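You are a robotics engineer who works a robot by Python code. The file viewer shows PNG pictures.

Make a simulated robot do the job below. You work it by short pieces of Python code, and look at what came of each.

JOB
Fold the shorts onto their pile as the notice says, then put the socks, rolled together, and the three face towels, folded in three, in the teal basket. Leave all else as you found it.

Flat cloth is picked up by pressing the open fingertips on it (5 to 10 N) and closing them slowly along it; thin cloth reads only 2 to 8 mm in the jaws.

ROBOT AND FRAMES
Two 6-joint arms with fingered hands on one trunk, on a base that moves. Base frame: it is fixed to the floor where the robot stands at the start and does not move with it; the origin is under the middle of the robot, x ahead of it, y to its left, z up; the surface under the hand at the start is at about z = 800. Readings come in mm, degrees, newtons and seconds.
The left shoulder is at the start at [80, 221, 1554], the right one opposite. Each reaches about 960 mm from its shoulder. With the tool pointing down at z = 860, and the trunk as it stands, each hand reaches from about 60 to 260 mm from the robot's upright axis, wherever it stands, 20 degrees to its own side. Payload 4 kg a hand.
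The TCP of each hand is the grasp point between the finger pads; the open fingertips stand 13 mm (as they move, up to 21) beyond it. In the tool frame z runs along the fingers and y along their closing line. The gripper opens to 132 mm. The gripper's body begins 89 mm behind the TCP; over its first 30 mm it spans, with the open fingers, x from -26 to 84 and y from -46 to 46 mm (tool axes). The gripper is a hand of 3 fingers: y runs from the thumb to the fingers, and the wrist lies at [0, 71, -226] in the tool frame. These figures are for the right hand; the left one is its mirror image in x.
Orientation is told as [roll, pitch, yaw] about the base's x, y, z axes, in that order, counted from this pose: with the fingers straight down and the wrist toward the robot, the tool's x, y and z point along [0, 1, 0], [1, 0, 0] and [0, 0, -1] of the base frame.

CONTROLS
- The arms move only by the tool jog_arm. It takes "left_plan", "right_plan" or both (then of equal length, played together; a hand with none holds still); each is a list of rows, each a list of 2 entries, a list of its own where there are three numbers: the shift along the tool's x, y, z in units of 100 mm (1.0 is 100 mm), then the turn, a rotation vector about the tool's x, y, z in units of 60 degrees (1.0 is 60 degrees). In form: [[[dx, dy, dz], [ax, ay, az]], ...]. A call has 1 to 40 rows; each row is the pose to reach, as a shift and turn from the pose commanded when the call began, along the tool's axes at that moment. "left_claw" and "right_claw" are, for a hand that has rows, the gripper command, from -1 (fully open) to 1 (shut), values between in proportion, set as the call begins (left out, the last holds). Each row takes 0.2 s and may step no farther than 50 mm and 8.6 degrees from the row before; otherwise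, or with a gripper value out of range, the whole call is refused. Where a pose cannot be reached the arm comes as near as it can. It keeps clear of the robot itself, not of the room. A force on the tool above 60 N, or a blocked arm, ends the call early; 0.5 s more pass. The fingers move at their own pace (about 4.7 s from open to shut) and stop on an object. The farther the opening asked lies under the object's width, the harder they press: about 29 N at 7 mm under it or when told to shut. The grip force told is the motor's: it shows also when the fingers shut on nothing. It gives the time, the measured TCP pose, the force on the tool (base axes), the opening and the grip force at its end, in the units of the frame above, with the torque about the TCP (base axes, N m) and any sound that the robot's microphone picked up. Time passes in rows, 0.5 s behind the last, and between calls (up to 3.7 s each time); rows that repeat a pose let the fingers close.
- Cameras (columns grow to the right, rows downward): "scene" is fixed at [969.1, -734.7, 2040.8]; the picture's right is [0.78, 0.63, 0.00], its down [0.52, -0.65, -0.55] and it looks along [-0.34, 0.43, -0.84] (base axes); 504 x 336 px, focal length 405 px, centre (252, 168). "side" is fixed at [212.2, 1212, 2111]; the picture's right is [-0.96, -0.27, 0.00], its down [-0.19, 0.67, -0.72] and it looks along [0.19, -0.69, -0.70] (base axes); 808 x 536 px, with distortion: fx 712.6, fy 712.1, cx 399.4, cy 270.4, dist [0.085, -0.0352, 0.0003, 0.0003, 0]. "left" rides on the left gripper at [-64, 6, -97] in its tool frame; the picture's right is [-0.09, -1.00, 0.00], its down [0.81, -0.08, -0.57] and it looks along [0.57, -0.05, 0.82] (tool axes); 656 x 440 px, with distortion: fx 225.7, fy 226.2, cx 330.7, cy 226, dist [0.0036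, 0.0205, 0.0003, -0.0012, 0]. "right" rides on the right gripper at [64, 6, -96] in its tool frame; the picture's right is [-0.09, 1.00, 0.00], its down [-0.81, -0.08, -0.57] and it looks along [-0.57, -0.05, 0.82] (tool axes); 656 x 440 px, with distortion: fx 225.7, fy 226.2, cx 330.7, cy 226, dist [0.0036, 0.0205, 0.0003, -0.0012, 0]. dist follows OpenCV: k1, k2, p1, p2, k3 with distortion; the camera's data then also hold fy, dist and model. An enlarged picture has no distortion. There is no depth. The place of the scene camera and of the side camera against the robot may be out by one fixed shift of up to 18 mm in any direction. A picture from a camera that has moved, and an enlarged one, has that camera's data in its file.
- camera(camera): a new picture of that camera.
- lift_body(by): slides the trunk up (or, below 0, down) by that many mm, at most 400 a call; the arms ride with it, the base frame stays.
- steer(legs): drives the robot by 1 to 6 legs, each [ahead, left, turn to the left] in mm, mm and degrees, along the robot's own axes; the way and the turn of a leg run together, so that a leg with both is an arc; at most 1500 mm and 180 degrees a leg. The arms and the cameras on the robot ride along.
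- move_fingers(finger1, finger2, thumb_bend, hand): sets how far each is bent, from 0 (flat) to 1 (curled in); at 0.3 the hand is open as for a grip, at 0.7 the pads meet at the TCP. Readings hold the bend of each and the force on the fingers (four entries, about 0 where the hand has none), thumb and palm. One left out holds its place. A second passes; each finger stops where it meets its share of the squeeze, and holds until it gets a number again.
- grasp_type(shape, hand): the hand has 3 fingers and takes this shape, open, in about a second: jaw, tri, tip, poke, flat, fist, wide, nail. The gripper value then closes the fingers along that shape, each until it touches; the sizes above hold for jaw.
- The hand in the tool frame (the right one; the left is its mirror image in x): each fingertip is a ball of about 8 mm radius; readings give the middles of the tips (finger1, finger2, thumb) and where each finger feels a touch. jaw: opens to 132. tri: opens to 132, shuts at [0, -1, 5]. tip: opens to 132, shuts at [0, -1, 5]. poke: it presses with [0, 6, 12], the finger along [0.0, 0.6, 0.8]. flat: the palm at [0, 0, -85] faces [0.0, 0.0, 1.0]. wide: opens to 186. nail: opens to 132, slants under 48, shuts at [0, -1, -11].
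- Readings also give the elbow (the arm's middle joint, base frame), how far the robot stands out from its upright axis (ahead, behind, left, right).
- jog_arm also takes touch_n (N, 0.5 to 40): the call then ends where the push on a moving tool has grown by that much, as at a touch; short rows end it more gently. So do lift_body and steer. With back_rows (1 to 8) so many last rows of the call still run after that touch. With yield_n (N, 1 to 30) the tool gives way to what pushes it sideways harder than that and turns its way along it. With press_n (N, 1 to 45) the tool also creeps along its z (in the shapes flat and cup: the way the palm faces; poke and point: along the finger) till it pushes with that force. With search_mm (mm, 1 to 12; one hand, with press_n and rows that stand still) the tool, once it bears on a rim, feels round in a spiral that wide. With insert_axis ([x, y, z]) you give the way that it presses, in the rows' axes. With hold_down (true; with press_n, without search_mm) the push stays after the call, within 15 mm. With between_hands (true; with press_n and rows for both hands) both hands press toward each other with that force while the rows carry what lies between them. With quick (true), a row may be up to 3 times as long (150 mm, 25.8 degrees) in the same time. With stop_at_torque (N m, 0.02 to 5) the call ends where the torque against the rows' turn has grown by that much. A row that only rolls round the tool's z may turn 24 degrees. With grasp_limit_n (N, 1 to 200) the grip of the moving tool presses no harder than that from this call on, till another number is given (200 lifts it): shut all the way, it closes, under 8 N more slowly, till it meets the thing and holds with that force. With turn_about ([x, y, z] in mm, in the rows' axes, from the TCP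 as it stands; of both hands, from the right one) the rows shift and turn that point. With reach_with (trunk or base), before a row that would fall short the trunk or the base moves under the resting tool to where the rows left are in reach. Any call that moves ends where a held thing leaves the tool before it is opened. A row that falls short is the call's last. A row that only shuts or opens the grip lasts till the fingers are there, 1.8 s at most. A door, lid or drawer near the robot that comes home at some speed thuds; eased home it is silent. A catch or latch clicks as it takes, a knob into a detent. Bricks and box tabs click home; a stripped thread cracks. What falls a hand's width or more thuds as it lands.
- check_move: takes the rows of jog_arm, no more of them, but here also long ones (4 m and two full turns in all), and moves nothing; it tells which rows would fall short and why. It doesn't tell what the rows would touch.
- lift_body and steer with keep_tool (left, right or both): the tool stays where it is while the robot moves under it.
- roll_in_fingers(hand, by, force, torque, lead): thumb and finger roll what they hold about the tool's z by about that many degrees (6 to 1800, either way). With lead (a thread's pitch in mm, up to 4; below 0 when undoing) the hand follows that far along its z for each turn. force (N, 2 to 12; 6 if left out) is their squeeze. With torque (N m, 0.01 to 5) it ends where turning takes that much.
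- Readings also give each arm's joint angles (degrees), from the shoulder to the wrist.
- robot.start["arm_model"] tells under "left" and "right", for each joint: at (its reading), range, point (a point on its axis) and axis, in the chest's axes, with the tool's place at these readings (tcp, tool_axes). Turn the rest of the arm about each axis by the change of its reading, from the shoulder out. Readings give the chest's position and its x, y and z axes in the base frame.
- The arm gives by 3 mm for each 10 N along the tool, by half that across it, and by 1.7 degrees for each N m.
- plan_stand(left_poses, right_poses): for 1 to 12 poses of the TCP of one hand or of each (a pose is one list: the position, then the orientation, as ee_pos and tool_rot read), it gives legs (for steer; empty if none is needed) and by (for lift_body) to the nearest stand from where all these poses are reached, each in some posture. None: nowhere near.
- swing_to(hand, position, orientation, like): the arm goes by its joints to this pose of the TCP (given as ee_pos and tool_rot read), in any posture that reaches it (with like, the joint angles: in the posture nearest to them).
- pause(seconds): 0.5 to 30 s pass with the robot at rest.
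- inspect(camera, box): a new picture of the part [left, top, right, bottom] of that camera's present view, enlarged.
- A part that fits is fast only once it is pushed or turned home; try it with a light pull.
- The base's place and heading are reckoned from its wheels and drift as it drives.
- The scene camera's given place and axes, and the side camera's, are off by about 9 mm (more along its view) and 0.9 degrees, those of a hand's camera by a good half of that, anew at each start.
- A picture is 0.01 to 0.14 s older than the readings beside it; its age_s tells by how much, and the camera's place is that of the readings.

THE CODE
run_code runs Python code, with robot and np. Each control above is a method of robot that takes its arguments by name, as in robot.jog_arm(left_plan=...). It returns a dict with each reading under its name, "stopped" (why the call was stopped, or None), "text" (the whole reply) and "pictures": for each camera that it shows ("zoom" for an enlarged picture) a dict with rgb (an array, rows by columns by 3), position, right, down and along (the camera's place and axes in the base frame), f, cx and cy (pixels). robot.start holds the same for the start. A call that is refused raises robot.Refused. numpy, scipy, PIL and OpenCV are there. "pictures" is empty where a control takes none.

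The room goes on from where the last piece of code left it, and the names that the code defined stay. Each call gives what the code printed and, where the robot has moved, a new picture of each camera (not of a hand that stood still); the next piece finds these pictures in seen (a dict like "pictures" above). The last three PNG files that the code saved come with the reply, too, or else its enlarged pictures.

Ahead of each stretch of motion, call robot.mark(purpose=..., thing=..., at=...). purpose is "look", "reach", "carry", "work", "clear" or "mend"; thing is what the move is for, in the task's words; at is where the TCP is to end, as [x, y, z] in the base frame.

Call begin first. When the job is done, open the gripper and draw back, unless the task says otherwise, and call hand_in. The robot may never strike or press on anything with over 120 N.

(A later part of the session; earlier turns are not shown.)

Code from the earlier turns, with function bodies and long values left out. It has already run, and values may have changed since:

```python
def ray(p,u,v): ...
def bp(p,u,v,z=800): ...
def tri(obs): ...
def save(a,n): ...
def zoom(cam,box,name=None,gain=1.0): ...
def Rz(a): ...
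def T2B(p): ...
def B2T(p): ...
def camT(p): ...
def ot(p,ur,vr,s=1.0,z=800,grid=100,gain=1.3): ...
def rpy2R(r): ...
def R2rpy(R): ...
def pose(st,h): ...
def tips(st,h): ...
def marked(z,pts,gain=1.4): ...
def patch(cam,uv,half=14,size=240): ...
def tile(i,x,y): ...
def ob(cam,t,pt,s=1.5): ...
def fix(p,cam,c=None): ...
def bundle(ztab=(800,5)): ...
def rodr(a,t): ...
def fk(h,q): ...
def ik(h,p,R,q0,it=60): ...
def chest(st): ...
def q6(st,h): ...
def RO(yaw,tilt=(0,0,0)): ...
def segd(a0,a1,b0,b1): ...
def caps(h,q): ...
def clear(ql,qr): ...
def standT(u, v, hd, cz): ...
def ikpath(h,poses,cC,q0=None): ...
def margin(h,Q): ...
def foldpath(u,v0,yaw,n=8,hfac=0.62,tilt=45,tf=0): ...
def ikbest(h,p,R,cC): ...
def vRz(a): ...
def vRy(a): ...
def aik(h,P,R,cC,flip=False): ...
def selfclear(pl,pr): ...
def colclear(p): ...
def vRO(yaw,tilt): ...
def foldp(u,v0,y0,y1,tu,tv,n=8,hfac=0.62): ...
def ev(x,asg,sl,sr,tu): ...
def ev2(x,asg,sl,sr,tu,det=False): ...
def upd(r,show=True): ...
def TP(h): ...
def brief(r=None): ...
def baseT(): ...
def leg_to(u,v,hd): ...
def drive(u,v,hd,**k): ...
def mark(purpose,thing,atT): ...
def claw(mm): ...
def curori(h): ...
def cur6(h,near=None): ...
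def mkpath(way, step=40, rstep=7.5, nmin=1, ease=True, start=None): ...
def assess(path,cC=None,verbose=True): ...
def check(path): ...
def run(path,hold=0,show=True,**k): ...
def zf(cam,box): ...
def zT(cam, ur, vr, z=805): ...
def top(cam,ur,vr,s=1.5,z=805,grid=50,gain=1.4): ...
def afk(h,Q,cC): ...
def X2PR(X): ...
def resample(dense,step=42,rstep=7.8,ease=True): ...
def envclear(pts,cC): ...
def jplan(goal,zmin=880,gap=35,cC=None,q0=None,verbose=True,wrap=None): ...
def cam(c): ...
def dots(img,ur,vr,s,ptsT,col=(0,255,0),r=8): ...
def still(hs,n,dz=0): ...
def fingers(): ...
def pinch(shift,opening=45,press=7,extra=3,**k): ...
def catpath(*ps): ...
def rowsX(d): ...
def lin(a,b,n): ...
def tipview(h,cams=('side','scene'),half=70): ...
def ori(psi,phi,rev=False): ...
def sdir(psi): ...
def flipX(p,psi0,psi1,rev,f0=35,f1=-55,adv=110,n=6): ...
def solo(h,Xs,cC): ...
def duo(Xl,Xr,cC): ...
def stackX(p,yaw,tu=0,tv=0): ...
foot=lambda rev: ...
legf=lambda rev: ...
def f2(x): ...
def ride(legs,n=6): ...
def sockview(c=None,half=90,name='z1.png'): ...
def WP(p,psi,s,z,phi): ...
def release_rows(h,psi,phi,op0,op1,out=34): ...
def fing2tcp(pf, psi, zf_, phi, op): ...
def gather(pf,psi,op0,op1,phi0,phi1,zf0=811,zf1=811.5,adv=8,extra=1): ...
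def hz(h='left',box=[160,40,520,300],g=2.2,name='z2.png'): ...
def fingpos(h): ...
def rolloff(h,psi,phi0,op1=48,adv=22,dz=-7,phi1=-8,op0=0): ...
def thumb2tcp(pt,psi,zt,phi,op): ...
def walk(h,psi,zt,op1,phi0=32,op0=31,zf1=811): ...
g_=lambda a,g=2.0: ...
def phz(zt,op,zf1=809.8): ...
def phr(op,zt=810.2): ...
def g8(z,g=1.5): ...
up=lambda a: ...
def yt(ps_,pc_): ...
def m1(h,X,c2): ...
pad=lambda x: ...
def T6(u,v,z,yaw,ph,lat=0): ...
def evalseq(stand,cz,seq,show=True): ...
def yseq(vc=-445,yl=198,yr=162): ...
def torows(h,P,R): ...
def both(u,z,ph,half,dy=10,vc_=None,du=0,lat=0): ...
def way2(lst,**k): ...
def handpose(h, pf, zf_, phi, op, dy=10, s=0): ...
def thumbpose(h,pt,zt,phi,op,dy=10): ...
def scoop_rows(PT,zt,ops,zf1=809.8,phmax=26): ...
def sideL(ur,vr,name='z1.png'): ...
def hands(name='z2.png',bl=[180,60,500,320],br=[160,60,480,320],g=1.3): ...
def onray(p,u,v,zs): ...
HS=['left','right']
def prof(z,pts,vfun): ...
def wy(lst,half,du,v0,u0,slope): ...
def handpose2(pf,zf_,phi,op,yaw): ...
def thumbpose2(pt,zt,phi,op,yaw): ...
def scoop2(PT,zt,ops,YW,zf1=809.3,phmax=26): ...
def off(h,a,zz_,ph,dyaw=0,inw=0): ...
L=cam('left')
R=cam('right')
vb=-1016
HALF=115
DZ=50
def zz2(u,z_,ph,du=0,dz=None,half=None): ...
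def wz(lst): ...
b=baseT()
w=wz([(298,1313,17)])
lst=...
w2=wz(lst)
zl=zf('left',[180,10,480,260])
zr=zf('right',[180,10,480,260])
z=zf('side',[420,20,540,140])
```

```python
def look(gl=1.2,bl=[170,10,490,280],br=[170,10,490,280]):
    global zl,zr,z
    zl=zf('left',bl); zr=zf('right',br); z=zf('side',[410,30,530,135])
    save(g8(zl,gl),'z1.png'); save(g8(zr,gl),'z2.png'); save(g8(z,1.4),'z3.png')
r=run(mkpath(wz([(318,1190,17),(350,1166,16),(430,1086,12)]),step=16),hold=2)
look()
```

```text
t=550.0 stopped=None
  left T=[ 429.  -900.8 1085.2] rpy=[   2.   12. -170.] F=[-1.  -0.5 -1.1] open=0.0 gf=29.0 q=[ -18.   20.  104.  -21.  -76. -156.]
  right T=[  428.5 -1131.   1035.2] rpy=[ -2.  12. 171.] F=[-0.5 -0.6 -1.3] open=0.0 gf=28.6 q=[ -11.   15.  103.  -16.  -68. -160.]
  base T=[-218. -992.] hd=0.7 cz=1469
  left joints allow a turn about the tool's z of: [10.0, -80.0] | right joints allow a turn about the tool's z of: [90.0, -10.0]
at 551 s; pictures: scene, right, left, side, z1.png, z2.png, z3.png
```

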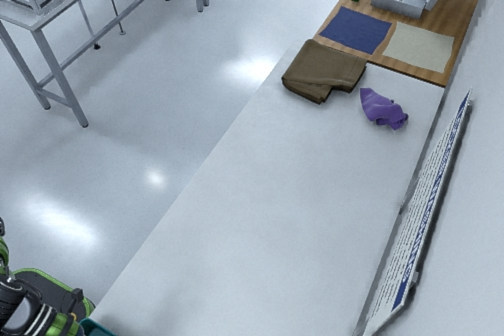

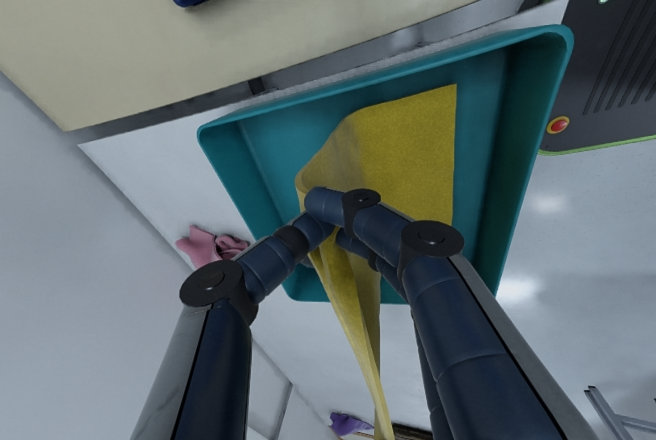

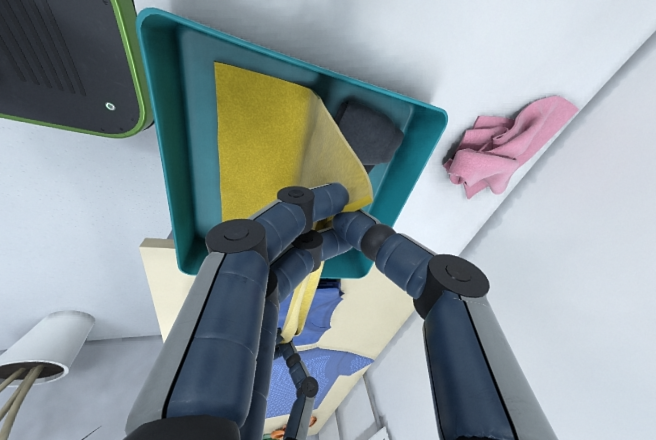

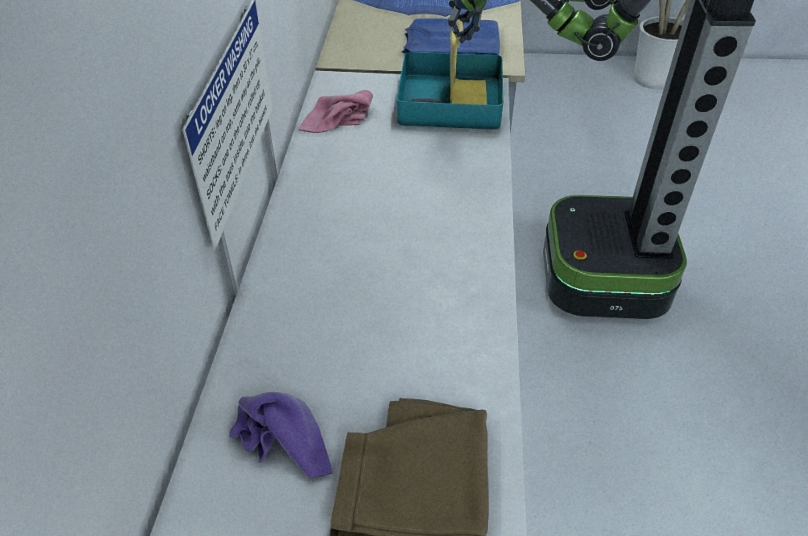

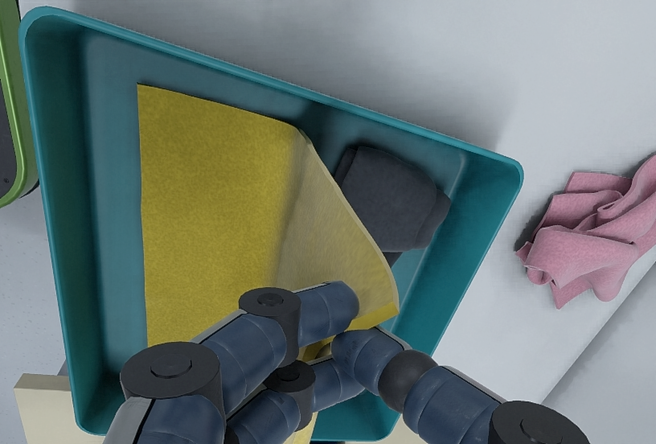

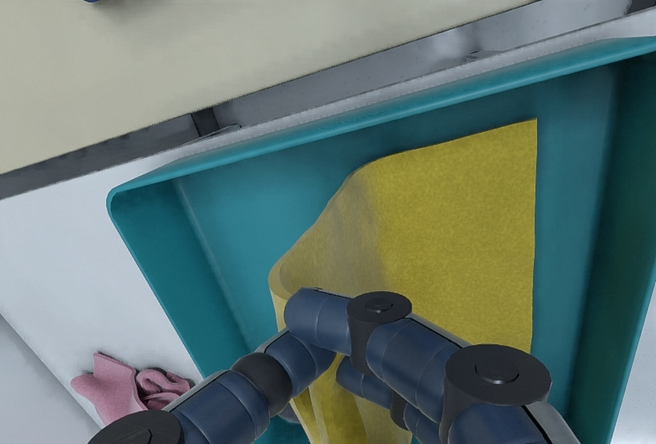

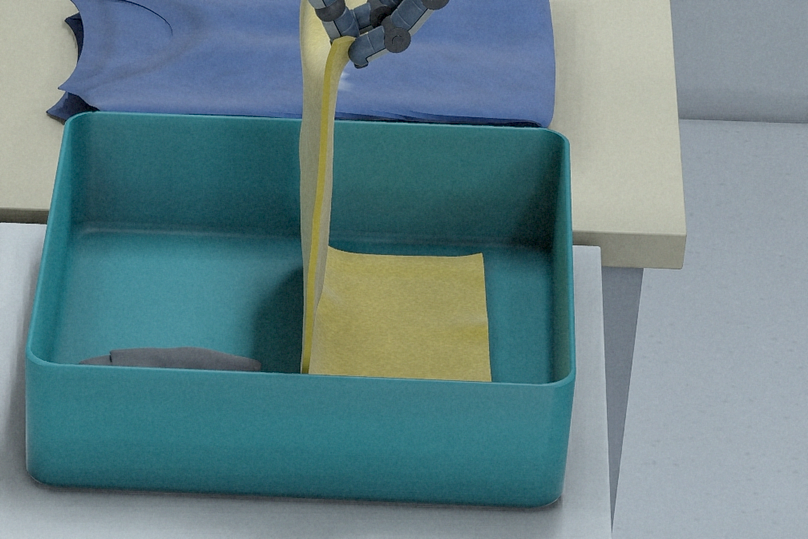

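```python
for nm,p,x,y,q in [('L corner',zl,138,84,812),('L mid edge',zl,146,300,812),('L bend',zl,300,130,830),('R corner',zr,537,119,812),('R mid',zr,532,320,812),('R bend',zr,358,168,830),('S corner',z,483,254,812),('S bend',z,329,248,822),('S wall floor',z,552,250,808)]:
    print(nm,B2T(bp(p,x,y,q)).round(0))
X,e=tri([(zr,537,119),(z,483,254)]); print(B2T(X).round(0),e)
```

```text
L corner [ 324. -873.  812.]
L mid edge [  328. -1055.   812.]
L bend [ 444. -871.  830.]
R corner [  330. -1143.   812.]
R mid [ 326. -985.  812.]
R bend [  449. -1143.   830.]
S corner [  324. -1151.   812.]
S bend [  429. -1132.   822.]
S wall floor [  277. -1167.   808.]
[  328. -1144.   815.] [3.2409348977310786, 3.240934897731075]
at 551 s; pictures: none, as the robot has not moved
```

```python
r=run(mkpath(wz([(402,1074,8),(362,1030,2),(330,984,-3),(315,960,-6)]),step=16),hold=2)
look(bl=[150,10,510,310],br=[150,10,510,310])
```

```text
t=553.9 stopped=None
  left T=[ 314.3 -900.4  960.9] rpy=[  -1.   -6. -170.] F=[ 0.5 -0.6 -0.1] open=0.0 gf=29.0 q=[ -20.    9.  102.  -17.  -82. -153.]
  right T=[  315.6 -1131.5   910.2] rpy=[  1.  -6. 171.] F=[-0.1  1.2  0.1] open=0.0 gf=28.8 q=[ -12.    5.   99.  -14.  -72. -158.]
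  base T=[-218. -992.] hd=0.7 cz=1469
  left joints allow a turn about the tool's z of: [10.0, -70.0] | right joints allow a turn about the tool's z of: [80.0, -10.0]
at 554 s; pictures: scene, right, left, side, z1.png, z2.png, z3.png
```

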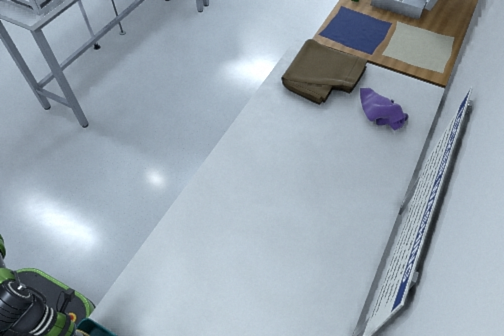

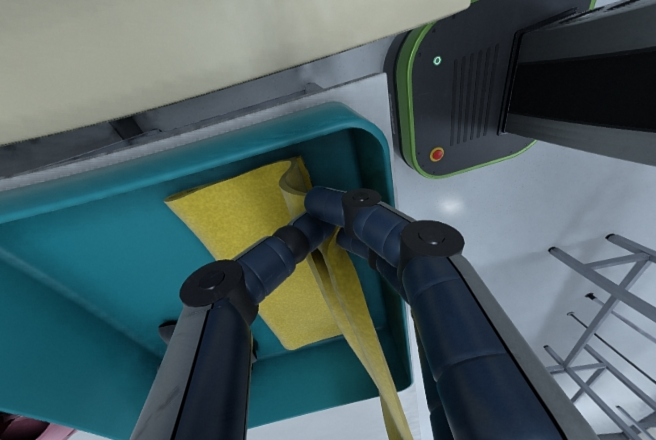

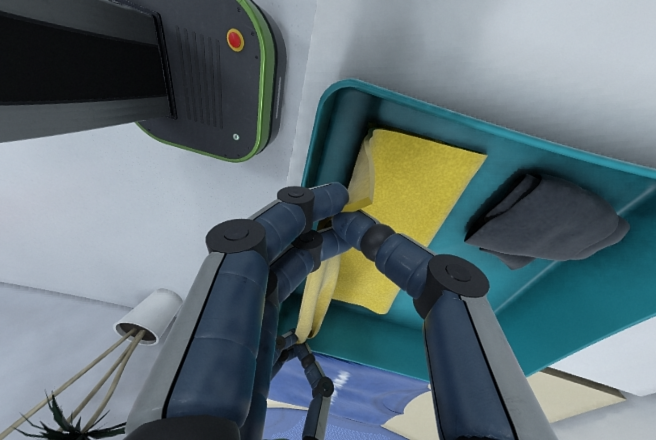

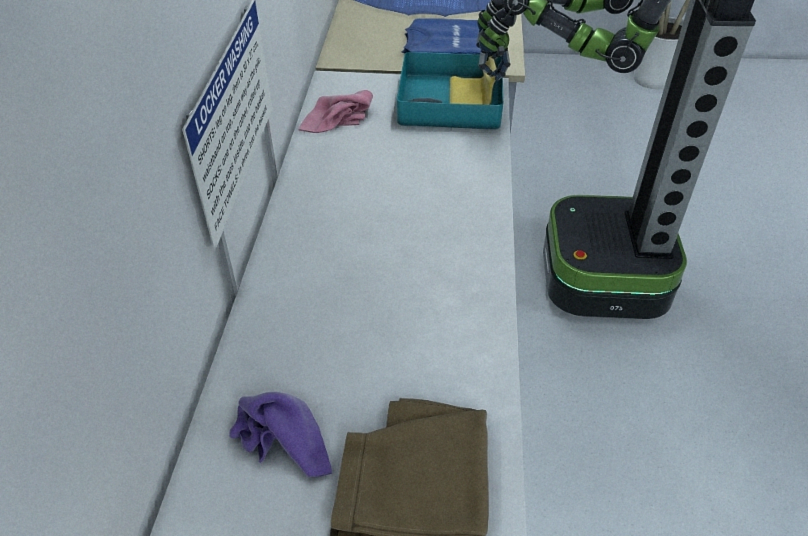

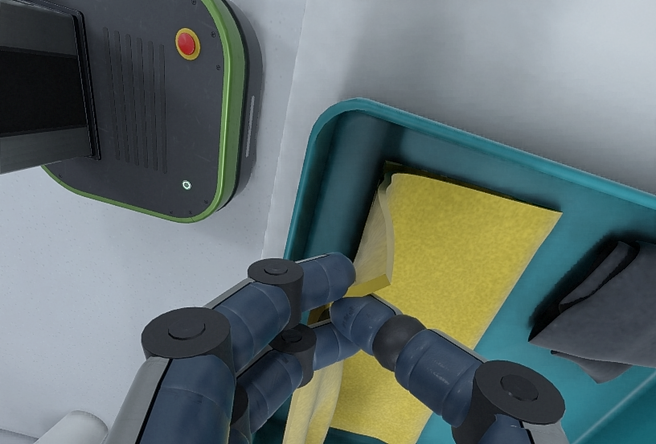

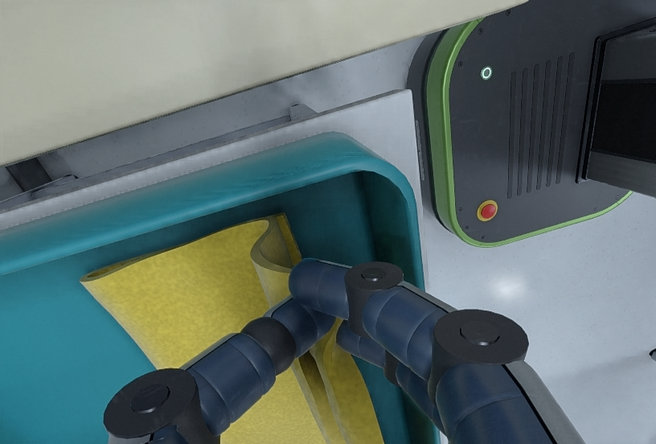

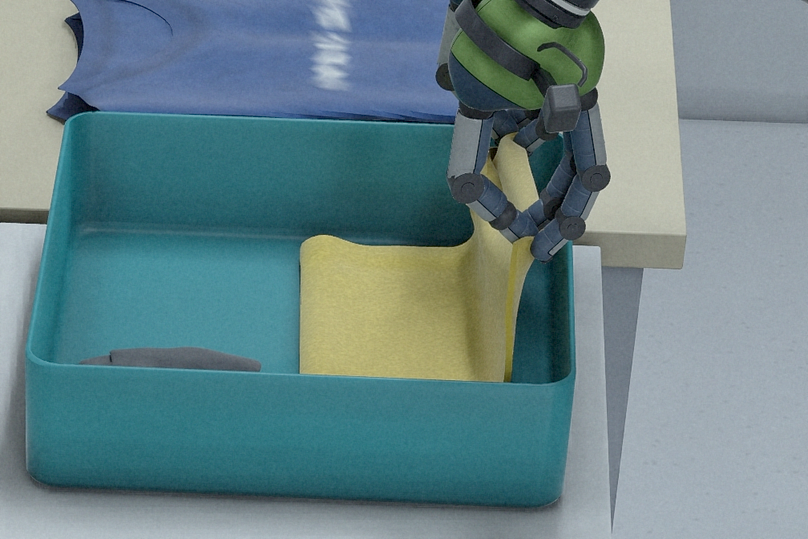

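```python
for nm,p,x,y,q in [('L corner',zl,387,161,812),('L fold',zl,561,213,822),('L bend',zl,392,176,835),('R corner',zr,286,214,812),('R fold',zr,80,279,822),('R bend',zr,270,222,830),('S fold',z,300,245,825),('S bend',z,470,243,830)]:
    print(nm,B2T(bp(p,x,y,q)).round(0))
lst=[(355,948,-12,10,47),(405,908,-18,30,31),(436,868,-20,43,13),(446,845,-20,48,0)]
w2=wz(lst); 
for cz in (1469,1440): evalseq(tuple(baseT()),cz,[(str(i),w2['left'][i],w2['right'][i]) for i in range(len(lst))])
# camera and palm clearance over the rim at the last pose
for h,i in (('left',0),('right',1)):
    X=zz2(*lst[-1])[i]; P,Rm=X2PR(X); sg=-1 if h=='left' else 1
    for nm,pt in [('cam',[sg*64,6,-97]),('camlow',[sg*84,6,-85]),('palm far',[sg*28,-46,-89]),('palm near',[sg*28,46,-89]),('thumb knuckle',[sg*10,-62,-45])]:
        print(h,nm,B2T(P[0]+Rm[0]@pt).round(0))
```

```text
L corner [ 323. -871.  812.]
L fold [ 441. -869.  822.]
L bend [ 327. -876.  835.]
R corner [  329. -1141.   812.]
R fold [  450. -1142.   822.]
R bend [  337. -1144.   830.]
S fold [  449. -1129.   825.]
S bend [  334. -1132.   830.]
0        L  17(J6) R  12(J6) gap  92 col 154 env -18 [ -17.   19.   87.  -14.  -81. -155.] [ -11.   13.   86.  -11.  -74. -160.]
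1        L  17(J6) R  12(J6) gap  91 col 183 env -18 [ -15.   31.   62.  -12.  -73. -155.] [  -9.   22.   70.  -10.  -72. -160.]
2        L   7(J3) R  12(J6) gap  92 col 200 env -28 [ -14.   42.   34.  -13.  -59. -153.] [  -9.   28.   57.  -10.  -67. -160.]
3        L  -4(J3) R  12(J6) gap  92 col 205 env -28 [ -14.   52.   12.  -15.  -47. -149.] [  -9.   30.   53.  -10.  -64. -160.]
0        L  16(J6) R  11(J6) gap  92 col 156 env -18 [ -17.   19.   91.  -14.  -85. -156.] [ -11.   14.   91.  -11.  -78. -161.]
1        L  16(J6) R  11(J6) gap  91 col 183 env -18 [ -15.   30.   67.  -12.  -78. -156.] [  -9.   22.   75.  -10.  -77. -161.]
2        L  14(J3) R  11(J6) gap  92 col 198 env -28 [ -14.   40.   44.  -12.  -66. -155.] [  -9.   27.   63.   -9.  -72. -161.]
3        L   4(J3) R  11(J6) gap  92 col 202 env -28 [ -14.   46.   29.  -13.  -58. -153.] [  -9.   28.   60.  -10.  -70. -161.]
left cam [ 463. -839.  942.]
left camlow [ 456. -819.  932.]
left palm far [ 514. -865.  915.]
left palm near [ 429. -881.  946.]
left thumb knuckle [ 517. -880.  867.]
right cam [  416. -1193.   942.]
right camlow [  409. -1213.   931.]
right palm far [  467. -1166.   915.]
right palm near [  382. -1151.   946.]
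right thumb knuckle [  469. -1151.   867.]
at 554 s; pictures: none, as the robot has not moved
```

```python
def zz2(u,z_,ph,du=0,dz=None,half=None):
    dz=DZ if dz is None else dz; hf=HALF if half is None else half
    return T6(u,vb+hf,z_,188,ph),T6(u-du,vb-hf,z_-dz,174,ph)
r=upd(robot.steer(legs=[[40,0,0]]),False)
print(TP('left'),TP('right'),baseT())
lst=[(380,935,-12,16,42),(412,903,-16,32,29),(437,868,-17,43,13),(444,847,-16,47,0)]
w2=wz(lst); evalseq(tuple(baseT()),1469,[(str(i),w2['left'][i],w2['right'][i]) for i in range(len(lst))])
path=mkpath(w2,step=16); c=check(path)
if 'every row' in c['text']:
    r=run(path,hold=2)
    look(bl=[120,10,540,340],br=[120,10,540,340])
```

```text
[ 354.1 -900.   961.4] [  355.1 -1131.2   911.2] [-171.7 -994.8    0.5]
0        L  16(J6) R  10(J6) gap  97 col 141 env -18 [ -17.   15.   90.  -13.  -80. -156.] [ -11.    9.   91.  -10.  -73. -162.]
1        L  15(J6) R  10(J6) gap  97 col 157 env -19 [ -16.   22.   75.  -12.  -75. -157.] [ -11.   14.   81.   -9.  -73. -162.]
2        L  16(J6) R  10(J6) gap  98 col 167 env -28 [ -15.   27.   60.  -12.  -67. -156.] [ -10.   17.   74.   -9.  -69. -162.]
3        L  17(J6) R  10(J6) gap  98 col 167 env -28 [ -15.   29.   54.  -12.  -62. -155.] [ -10.   17.   72.   -9.  -67. -162.]
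every row is in reach
left fingertips at the last pose, as now bent (base frame): [[587.0, -799.0, 843.0], [601.0, -820.0, 843.0], [600.0, -808.0, 843.0]]
right fingertips at the last pose, as now bent (base frame): [[596.0, -1055.0, 843.0], [582.0, -1032.0, 843.0], [597.0, -1043.0, 841.0]]
t=558.6 stopped=None
  left T=[ 445.  -900.7  846.1] rpy=[  -2.  -16. -172.] F=[ 0.1 -0.2  0.5] open=0.0 gf=29.1 q=[ -15.   29.   54.  -12.  -62. -154.]
  right T=[  397.9 -1131.5   846.6] rpy=[  2. -16. 174.] F=[0.1 1.8 1.6] open=0.0 gf=28.5 q=[ -10.   17.   73.   -9.  -67. -162.]
  base T=[-172. -995.] hd=0.5 cz=1469
  left joints allow a turn about the tool's z of: [10.0, -50.0] | right joints allow a turn about the tool's z of: [100.0, 0.0]
at 559 s; pictures: scene, right, left, side, z1.png, z2.png, z3.png
```

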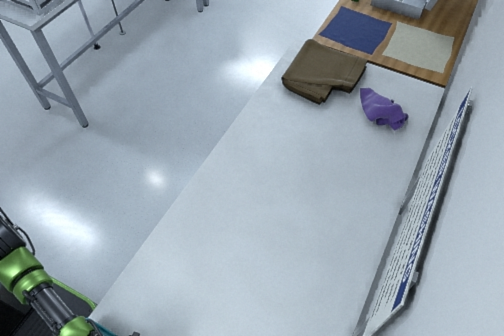

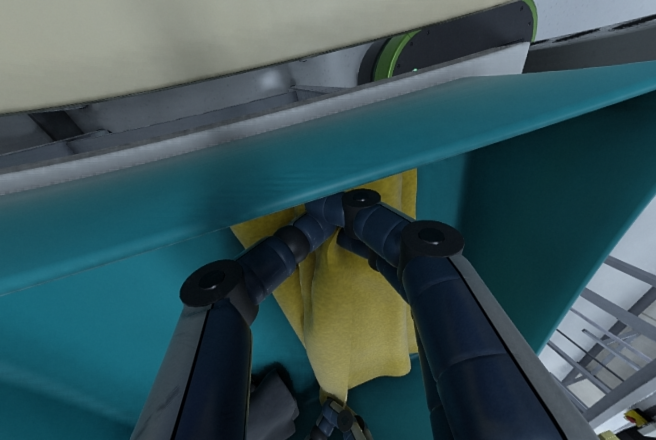

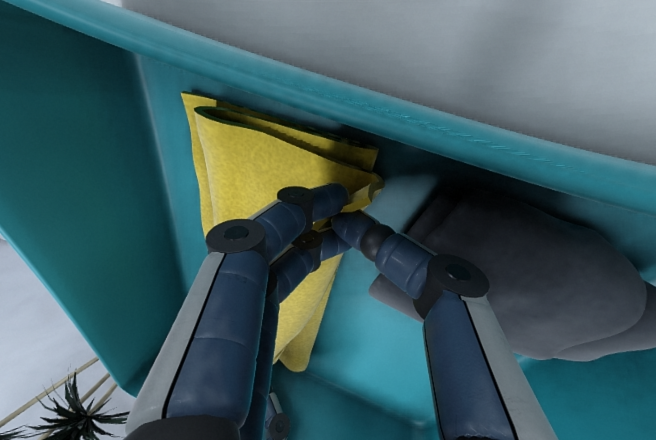

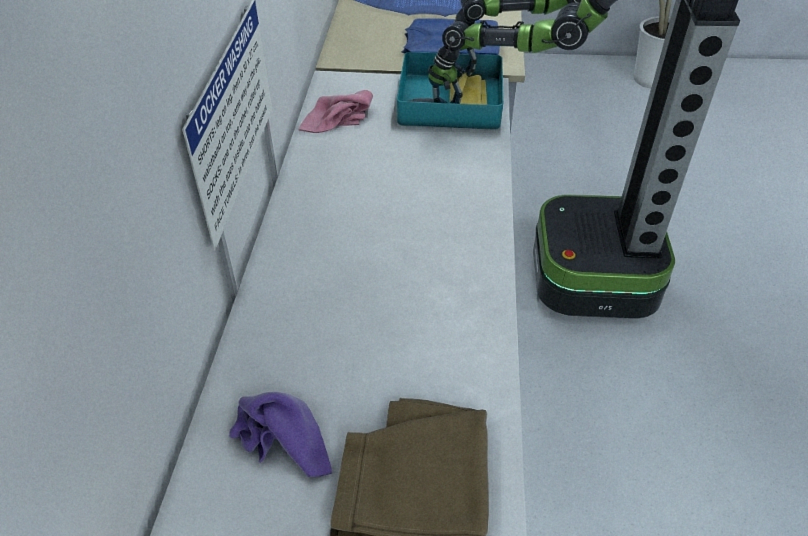

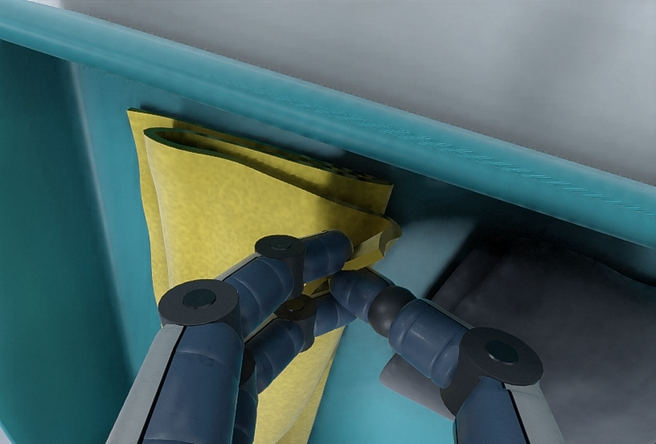

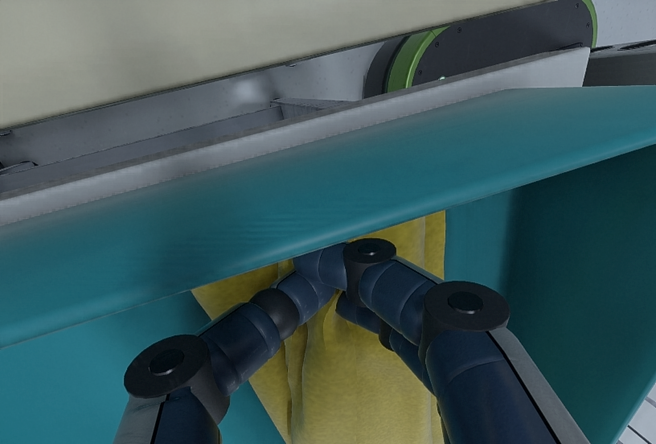

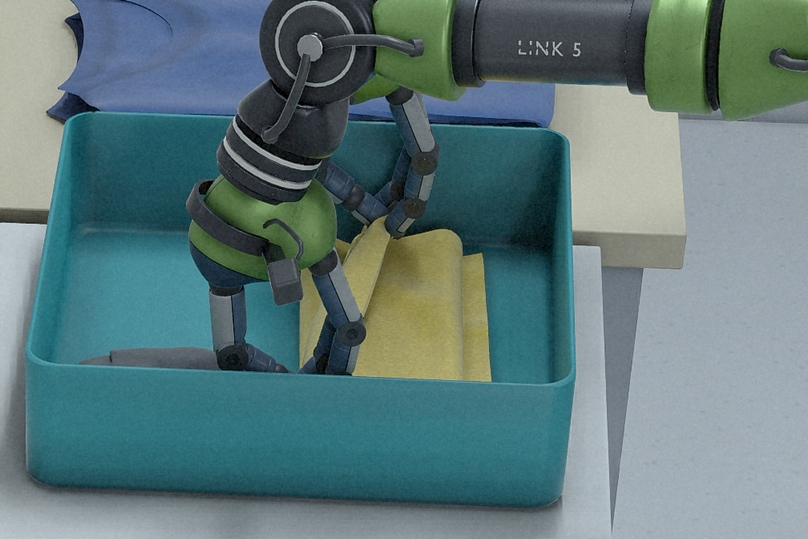

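```python
lst=[(420,895,-15,36,24),(370,945,-10,16,42),(318,957,-5,0,50),(320,950,-6,2,49),(346,936,-10,10,44),(371,909,-14,22,36),(396,879,-17,35,22),(420,849,-18,46,3)]
w2=wz(lst)
p1=mkpath({h:w2[h][:3] for h in HS},step=22); p2=mkpath({h:w2[h][4:] for h in HS},step=15,start={h:np.array(w2[h][2]) for h in HS})
path={h:(np.vstack([p1[h][0],p2[h][0]]),np.vstack([p1[h][1],p2[h][1]])) for h in HS}
c=check(path)
if 'every row' in c['text']:
    r=run(path,hold=2)
    look(bl=[120,10,540,340],br=[120,10,540,340])
```

```text
every row is in reach
left fingertips at the last pose, as now bent (base frame): [[562.0, -804.0, 846.0], [576.0, -825.0, 846.0], [575.0, -812.0, 846.0]]
right fingertips at the last pose, as now bent (base frame): [[572.0, -1059.0, 842.0], [558.0, -1036.0, 843.0], [574.0, -1047.0, 840.0]]
t=562.9 stopped=None
  left T=[ 419.8 -901.1  849.3] rpy=[  -3.  -18. -172.] F=[-0.2  0.   0.8] open=0.0 gf=28.7 q=[ -16.   26.   61.  -12.  -67. -155.]
  right T=[  374.3 -1130.2   845.5] rpy=[  2. -18. 174.] F=[-0.8  1.6  0.9] open=0.0 gf=29.1 q=[ -10.   15.   76.   -8.  -70. -162.]
  base T=[-172. -995.] hd=0.5 cz=1469
  left joints allow a turn about the tool's z of: [10.0, -60.0] | right joints allow a turn about the tool's z of: [110.0, 0.0]
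at 563 s; pictures: scene, right, left, side, z1.png, z2.png, z3.png
```

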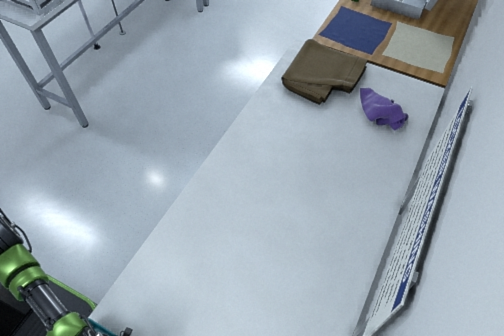

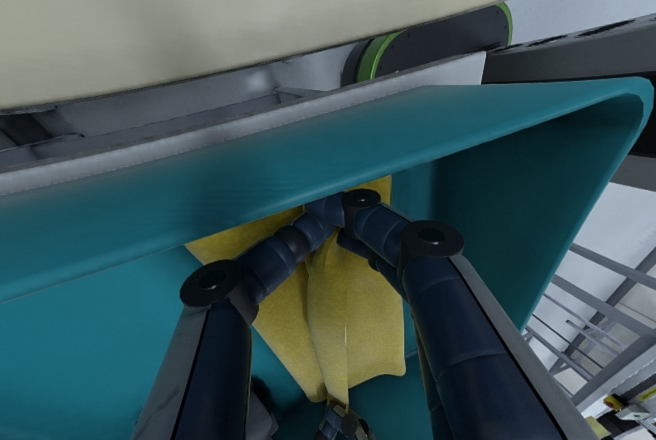

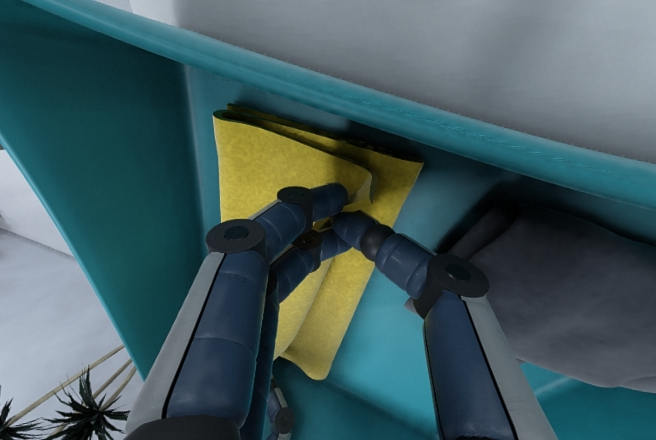

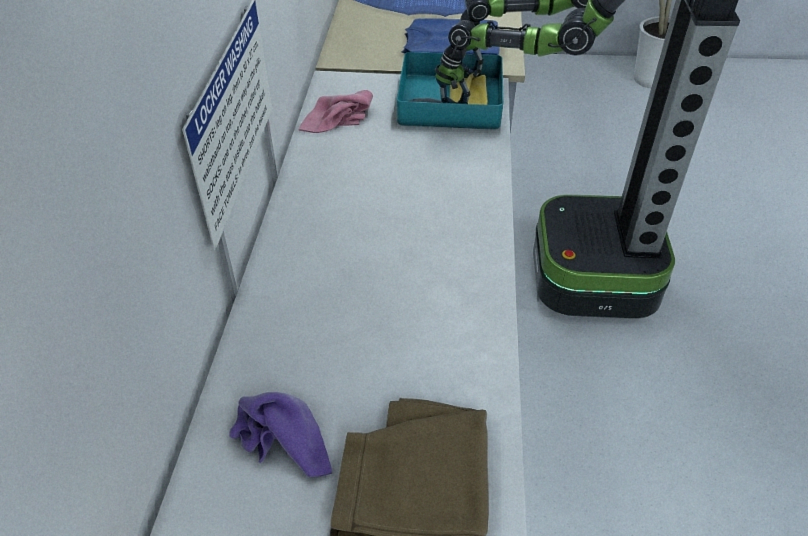

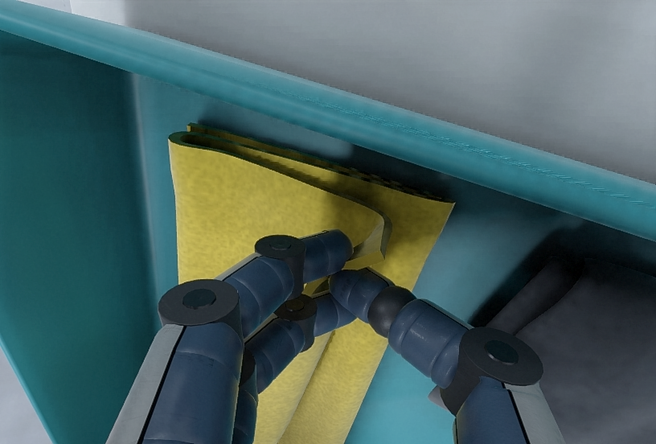

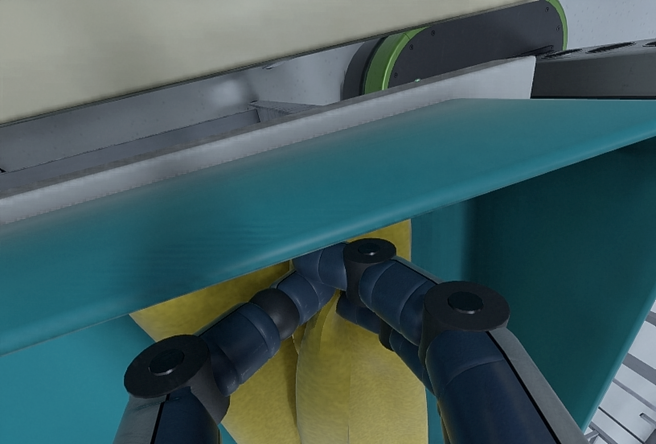

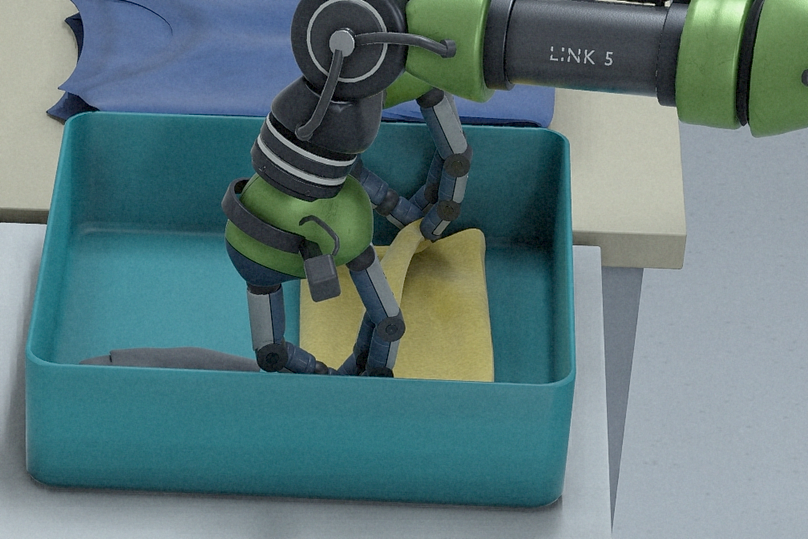

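```python
mark('clear','yellow face towel',[440,-1016,960])
PF={h:fingpos(h) for h in HS}; print(PF)
YW={'left':188,'right':174}; OP={'left':18,'right':28}; BR={'left':24,'right':56}
X={}
for h in HS:
    rows=[]
    for i in range(1,6):
        f=i/5; o=min(OP[h],5.6*i); rows.append(handpose2(PF[h][:2],PF[h][2]+(838-PF[h][2])*f,-18+12*f,o,YW[h]))
    for f in (0.12,0.35,0.62,0.85,1.0):
        rows.append(handpose2(PF[h][:2]+[BR[h]*f,0],838+2*f,-6+4*f,OP[h],YW[h]))
    X[h]=np.array(rows)
r=run(rowsX(X),show=False,left_claw=claw(OP['left']),right_claw=claw(OP['right']))
w={h:[X[h][-1]+[0,0,35,0,0,0],T6(420,vb+(112 if h=='left' else -108),985,YW[h],4)] for h in HS}
r=run(mkpath(w,step=30),hold=1)
look(bl=[170,40,530,360],br=[130,40,490,360])
```

```text
{'left': array([ 416.8, -901.6,  846.9]), 'right': array([  372.3, -1130. ,   842.4])}
t=567.1 stopped=None
  left T=[ 421.  -904.2  985.1] rpy=[   1.    4. -172.] F=[-0.5 -0.1 -0.7] open=17.9 gf=0.0 q=[ -19.   13.  100.  -19.  -72. -154.]
  right T=[  420.  -1123.9   984.6] rpy=[ -1.   4. 174.] F=[-0.9  0.4 -0.8] open=27.3 gf=0.0 q=[ -12.   10.  103.  -13.  -71. -162.]
  base T=[-172. -995.] hd=0.5 cz=1469
  left joints allow a turn about the tool's z of: [10.0, -80.0] | right joints allow a turn about the tool's z of: [90.0, 0.0]
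at 567 s; pictures: scene, right, left, side, z1.png, z2.png, z3.png
```

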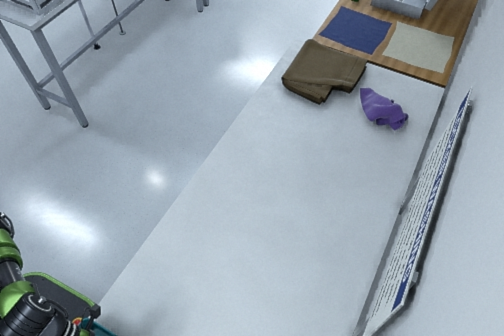

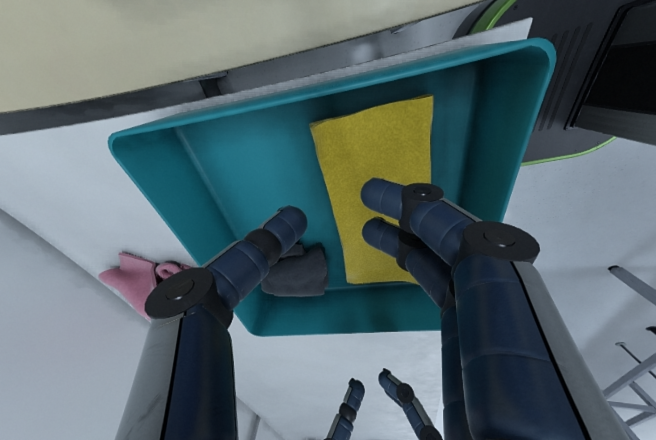

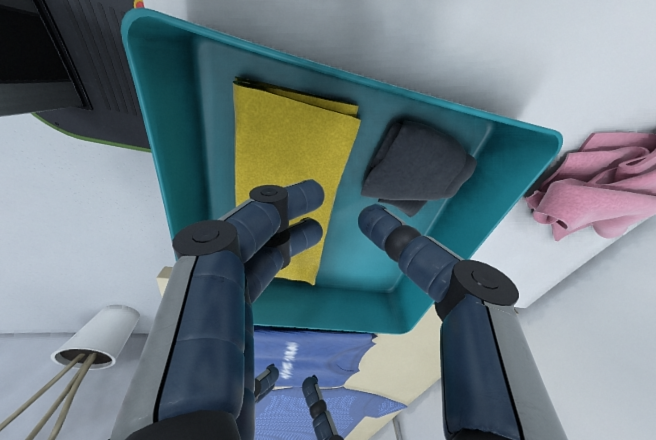

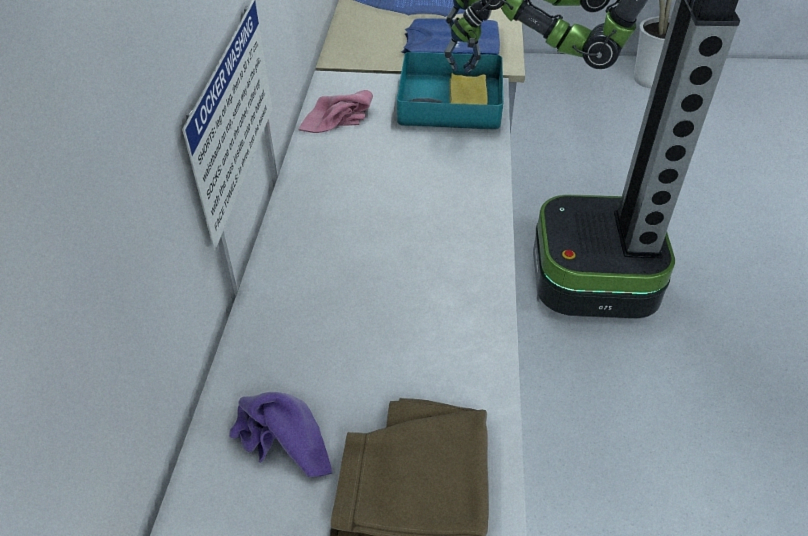

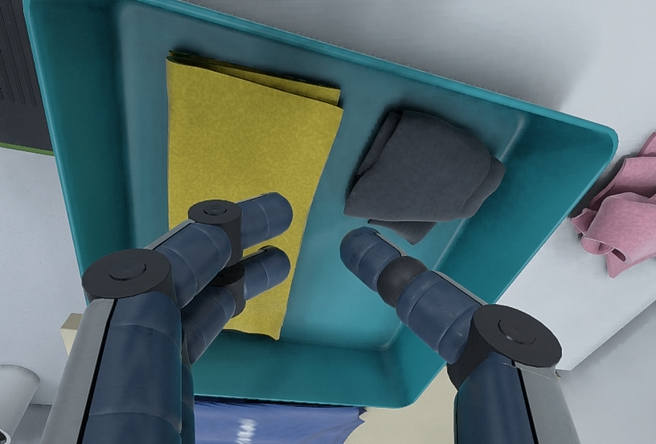

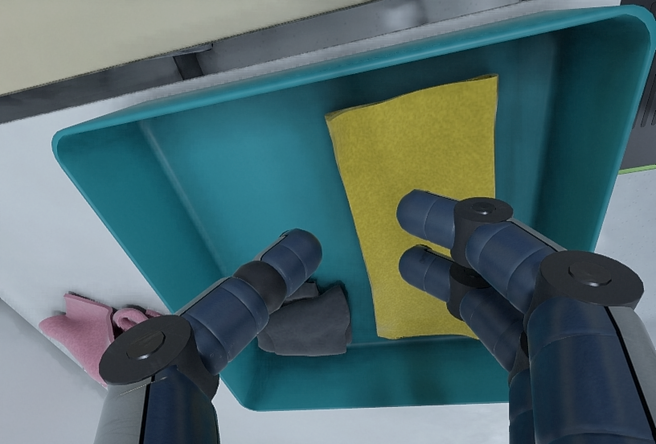

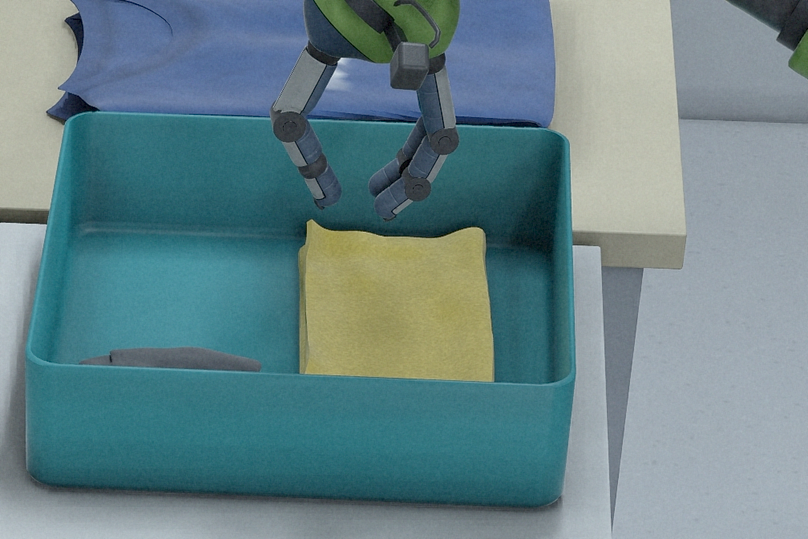

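```python
zl=zf('left',[515,110,656,260]); save(g8(zl,1.0),'z1.png')
z=zf('side',[292,80,382,140]); save(g8(z,1.1),'z3.png')
save(top('side',(680,960),(-1110,-760),s=2.4,z=812),'z2.png')
```

```text
at 567 s; pictures: z1.png, z3.png, z2.png
```

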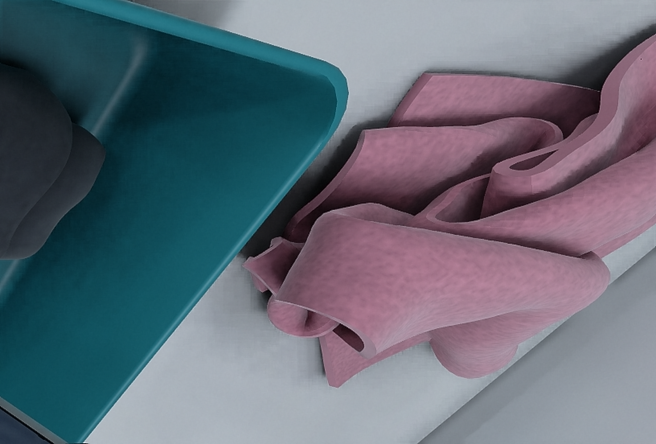

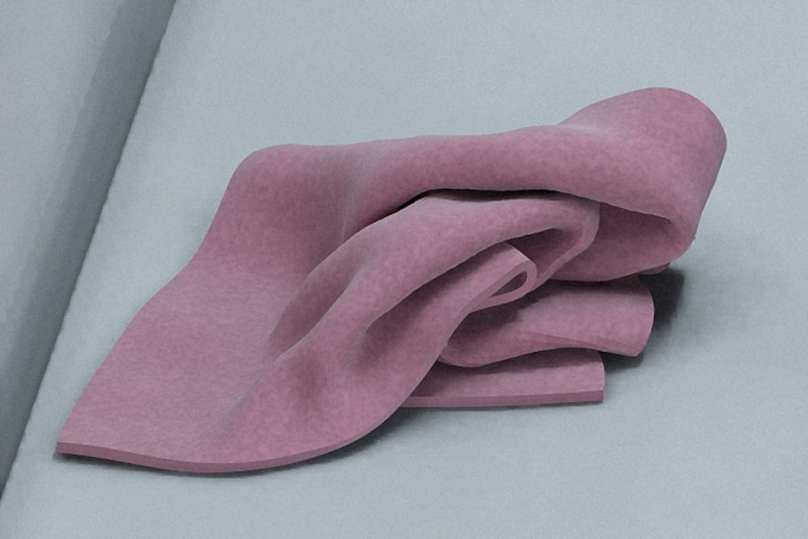

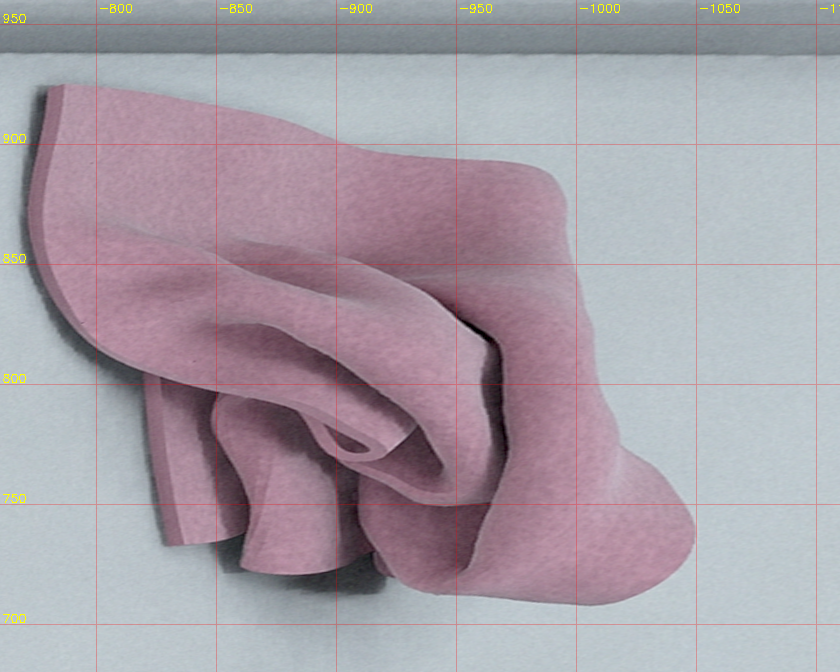

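```python
b0=baseT().copy()
def leg_from(b,u,v,hd):
    th=np.radians(hd-b[2]); d=(Rz(-np.radians(b[2]))@[u-b[0],v-b[1],0])[:2]
    V=np.eye(2) if abs(th)<1e-4 else np.array([[np.sin(th),-(1-np.cos(th))],[1-np.cos(th),np.sin(th)]])/th
    a=np.linalg.solve(V,d); return [float(a[0]),float(a[1]),float(np.degrees(th))]
legs=[leg_to(110,-725,0)]
ride(legs,8)
```

```text
[-137. -961.    0.] [[456.0, -871.0, 985.0], [455.0, -1091.0, 985.0]] [[116.0, -704.0], [120.0, -1214.0], [153.0, -959.0]]
[-102. -927.    0.] [[491.0, -838.0, 985.0], [490.0, -1057.0, 985.0]] [[152.0, -670.0], [155.0, -1180.0], [188.0, -925.0]]
[ -66. -893.    0.] [[527.0, -805.0, 985.0], [525.0, -1024.0, 985.0]] [[187.0, -637.0], [190.0, -1147.0], [224.0, -892.0]]
[ -31. -860.    0.] [[562.0, -772.0, 985.0], [560.0, -991.0, 985.0]] [[223.0, -603.0], [225.0, -1113.0], [259.0, -858.0]]
[   4. -826.    0.] [[597.0, -739.0, 985.0], [595.0, -958.0, 985.0]] [[258.0, -570.0], [260.0, -1080.0], [294.0, -825.0]]
[  39. -792.    0.] [[633.0, -706.0, 985.0], [630.0, -925.0, 985.0]] [[294.0, -537.0], [295.0, -1047.0], [329.0, -792.0]]
[  75. -759.    0.] [[668.0, -673.0, 985.0], [666.0, -892.0, 985.0]] [[329.0, -503.0], [330.0, -1013.0], [365.0, -758.0]]
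[ 110. -725.    0.] [[704.0, -640.0, 985.0], [701.0, -859.0, 985.0]] [[365.0, -470.0], [365.0, -980.0], [400.0, -725.0]]
at 567 s; pictures: none, as the robot has not moved
```

```python
mark('reach','pink face towel',[700,-884,985])
legs=[leg_to(-110,-850,0.3),leg_from([-110,-850,0.3],110,-750,0)]
r=upd(robot.steer(legs=legs))
zr=zf('right',[130,40,450,330]); save(g8(zr,1.2),'z2.png')
zl=zf('left',[260,250,520,440]); save(g8(zl,1.2),'z1.png')
```

```text
t=570.6 stopped=None
  left T=[ 707.2 -663.1  984.6] rpy=[   1.    4. -173.] F=[-0.2  0.  -0.7] open=17.9 gf=0.0 q=[ -19.   13.   99.  -19.  -72. -154.]
  right T=[ 703.9 -882.7  984.2] rpy=[ -0.   4. 174.] F=[-0.3  0.6 -0.4] open=27.3 gf=0.0 q=[ -12.   10.  103.  -13.  -71. -162.]
  base T=[ 111. -742.] hd=-0.2 cz=1469
at 571 s; pictures: scene, right, left, side, z2.png, z1.png
```

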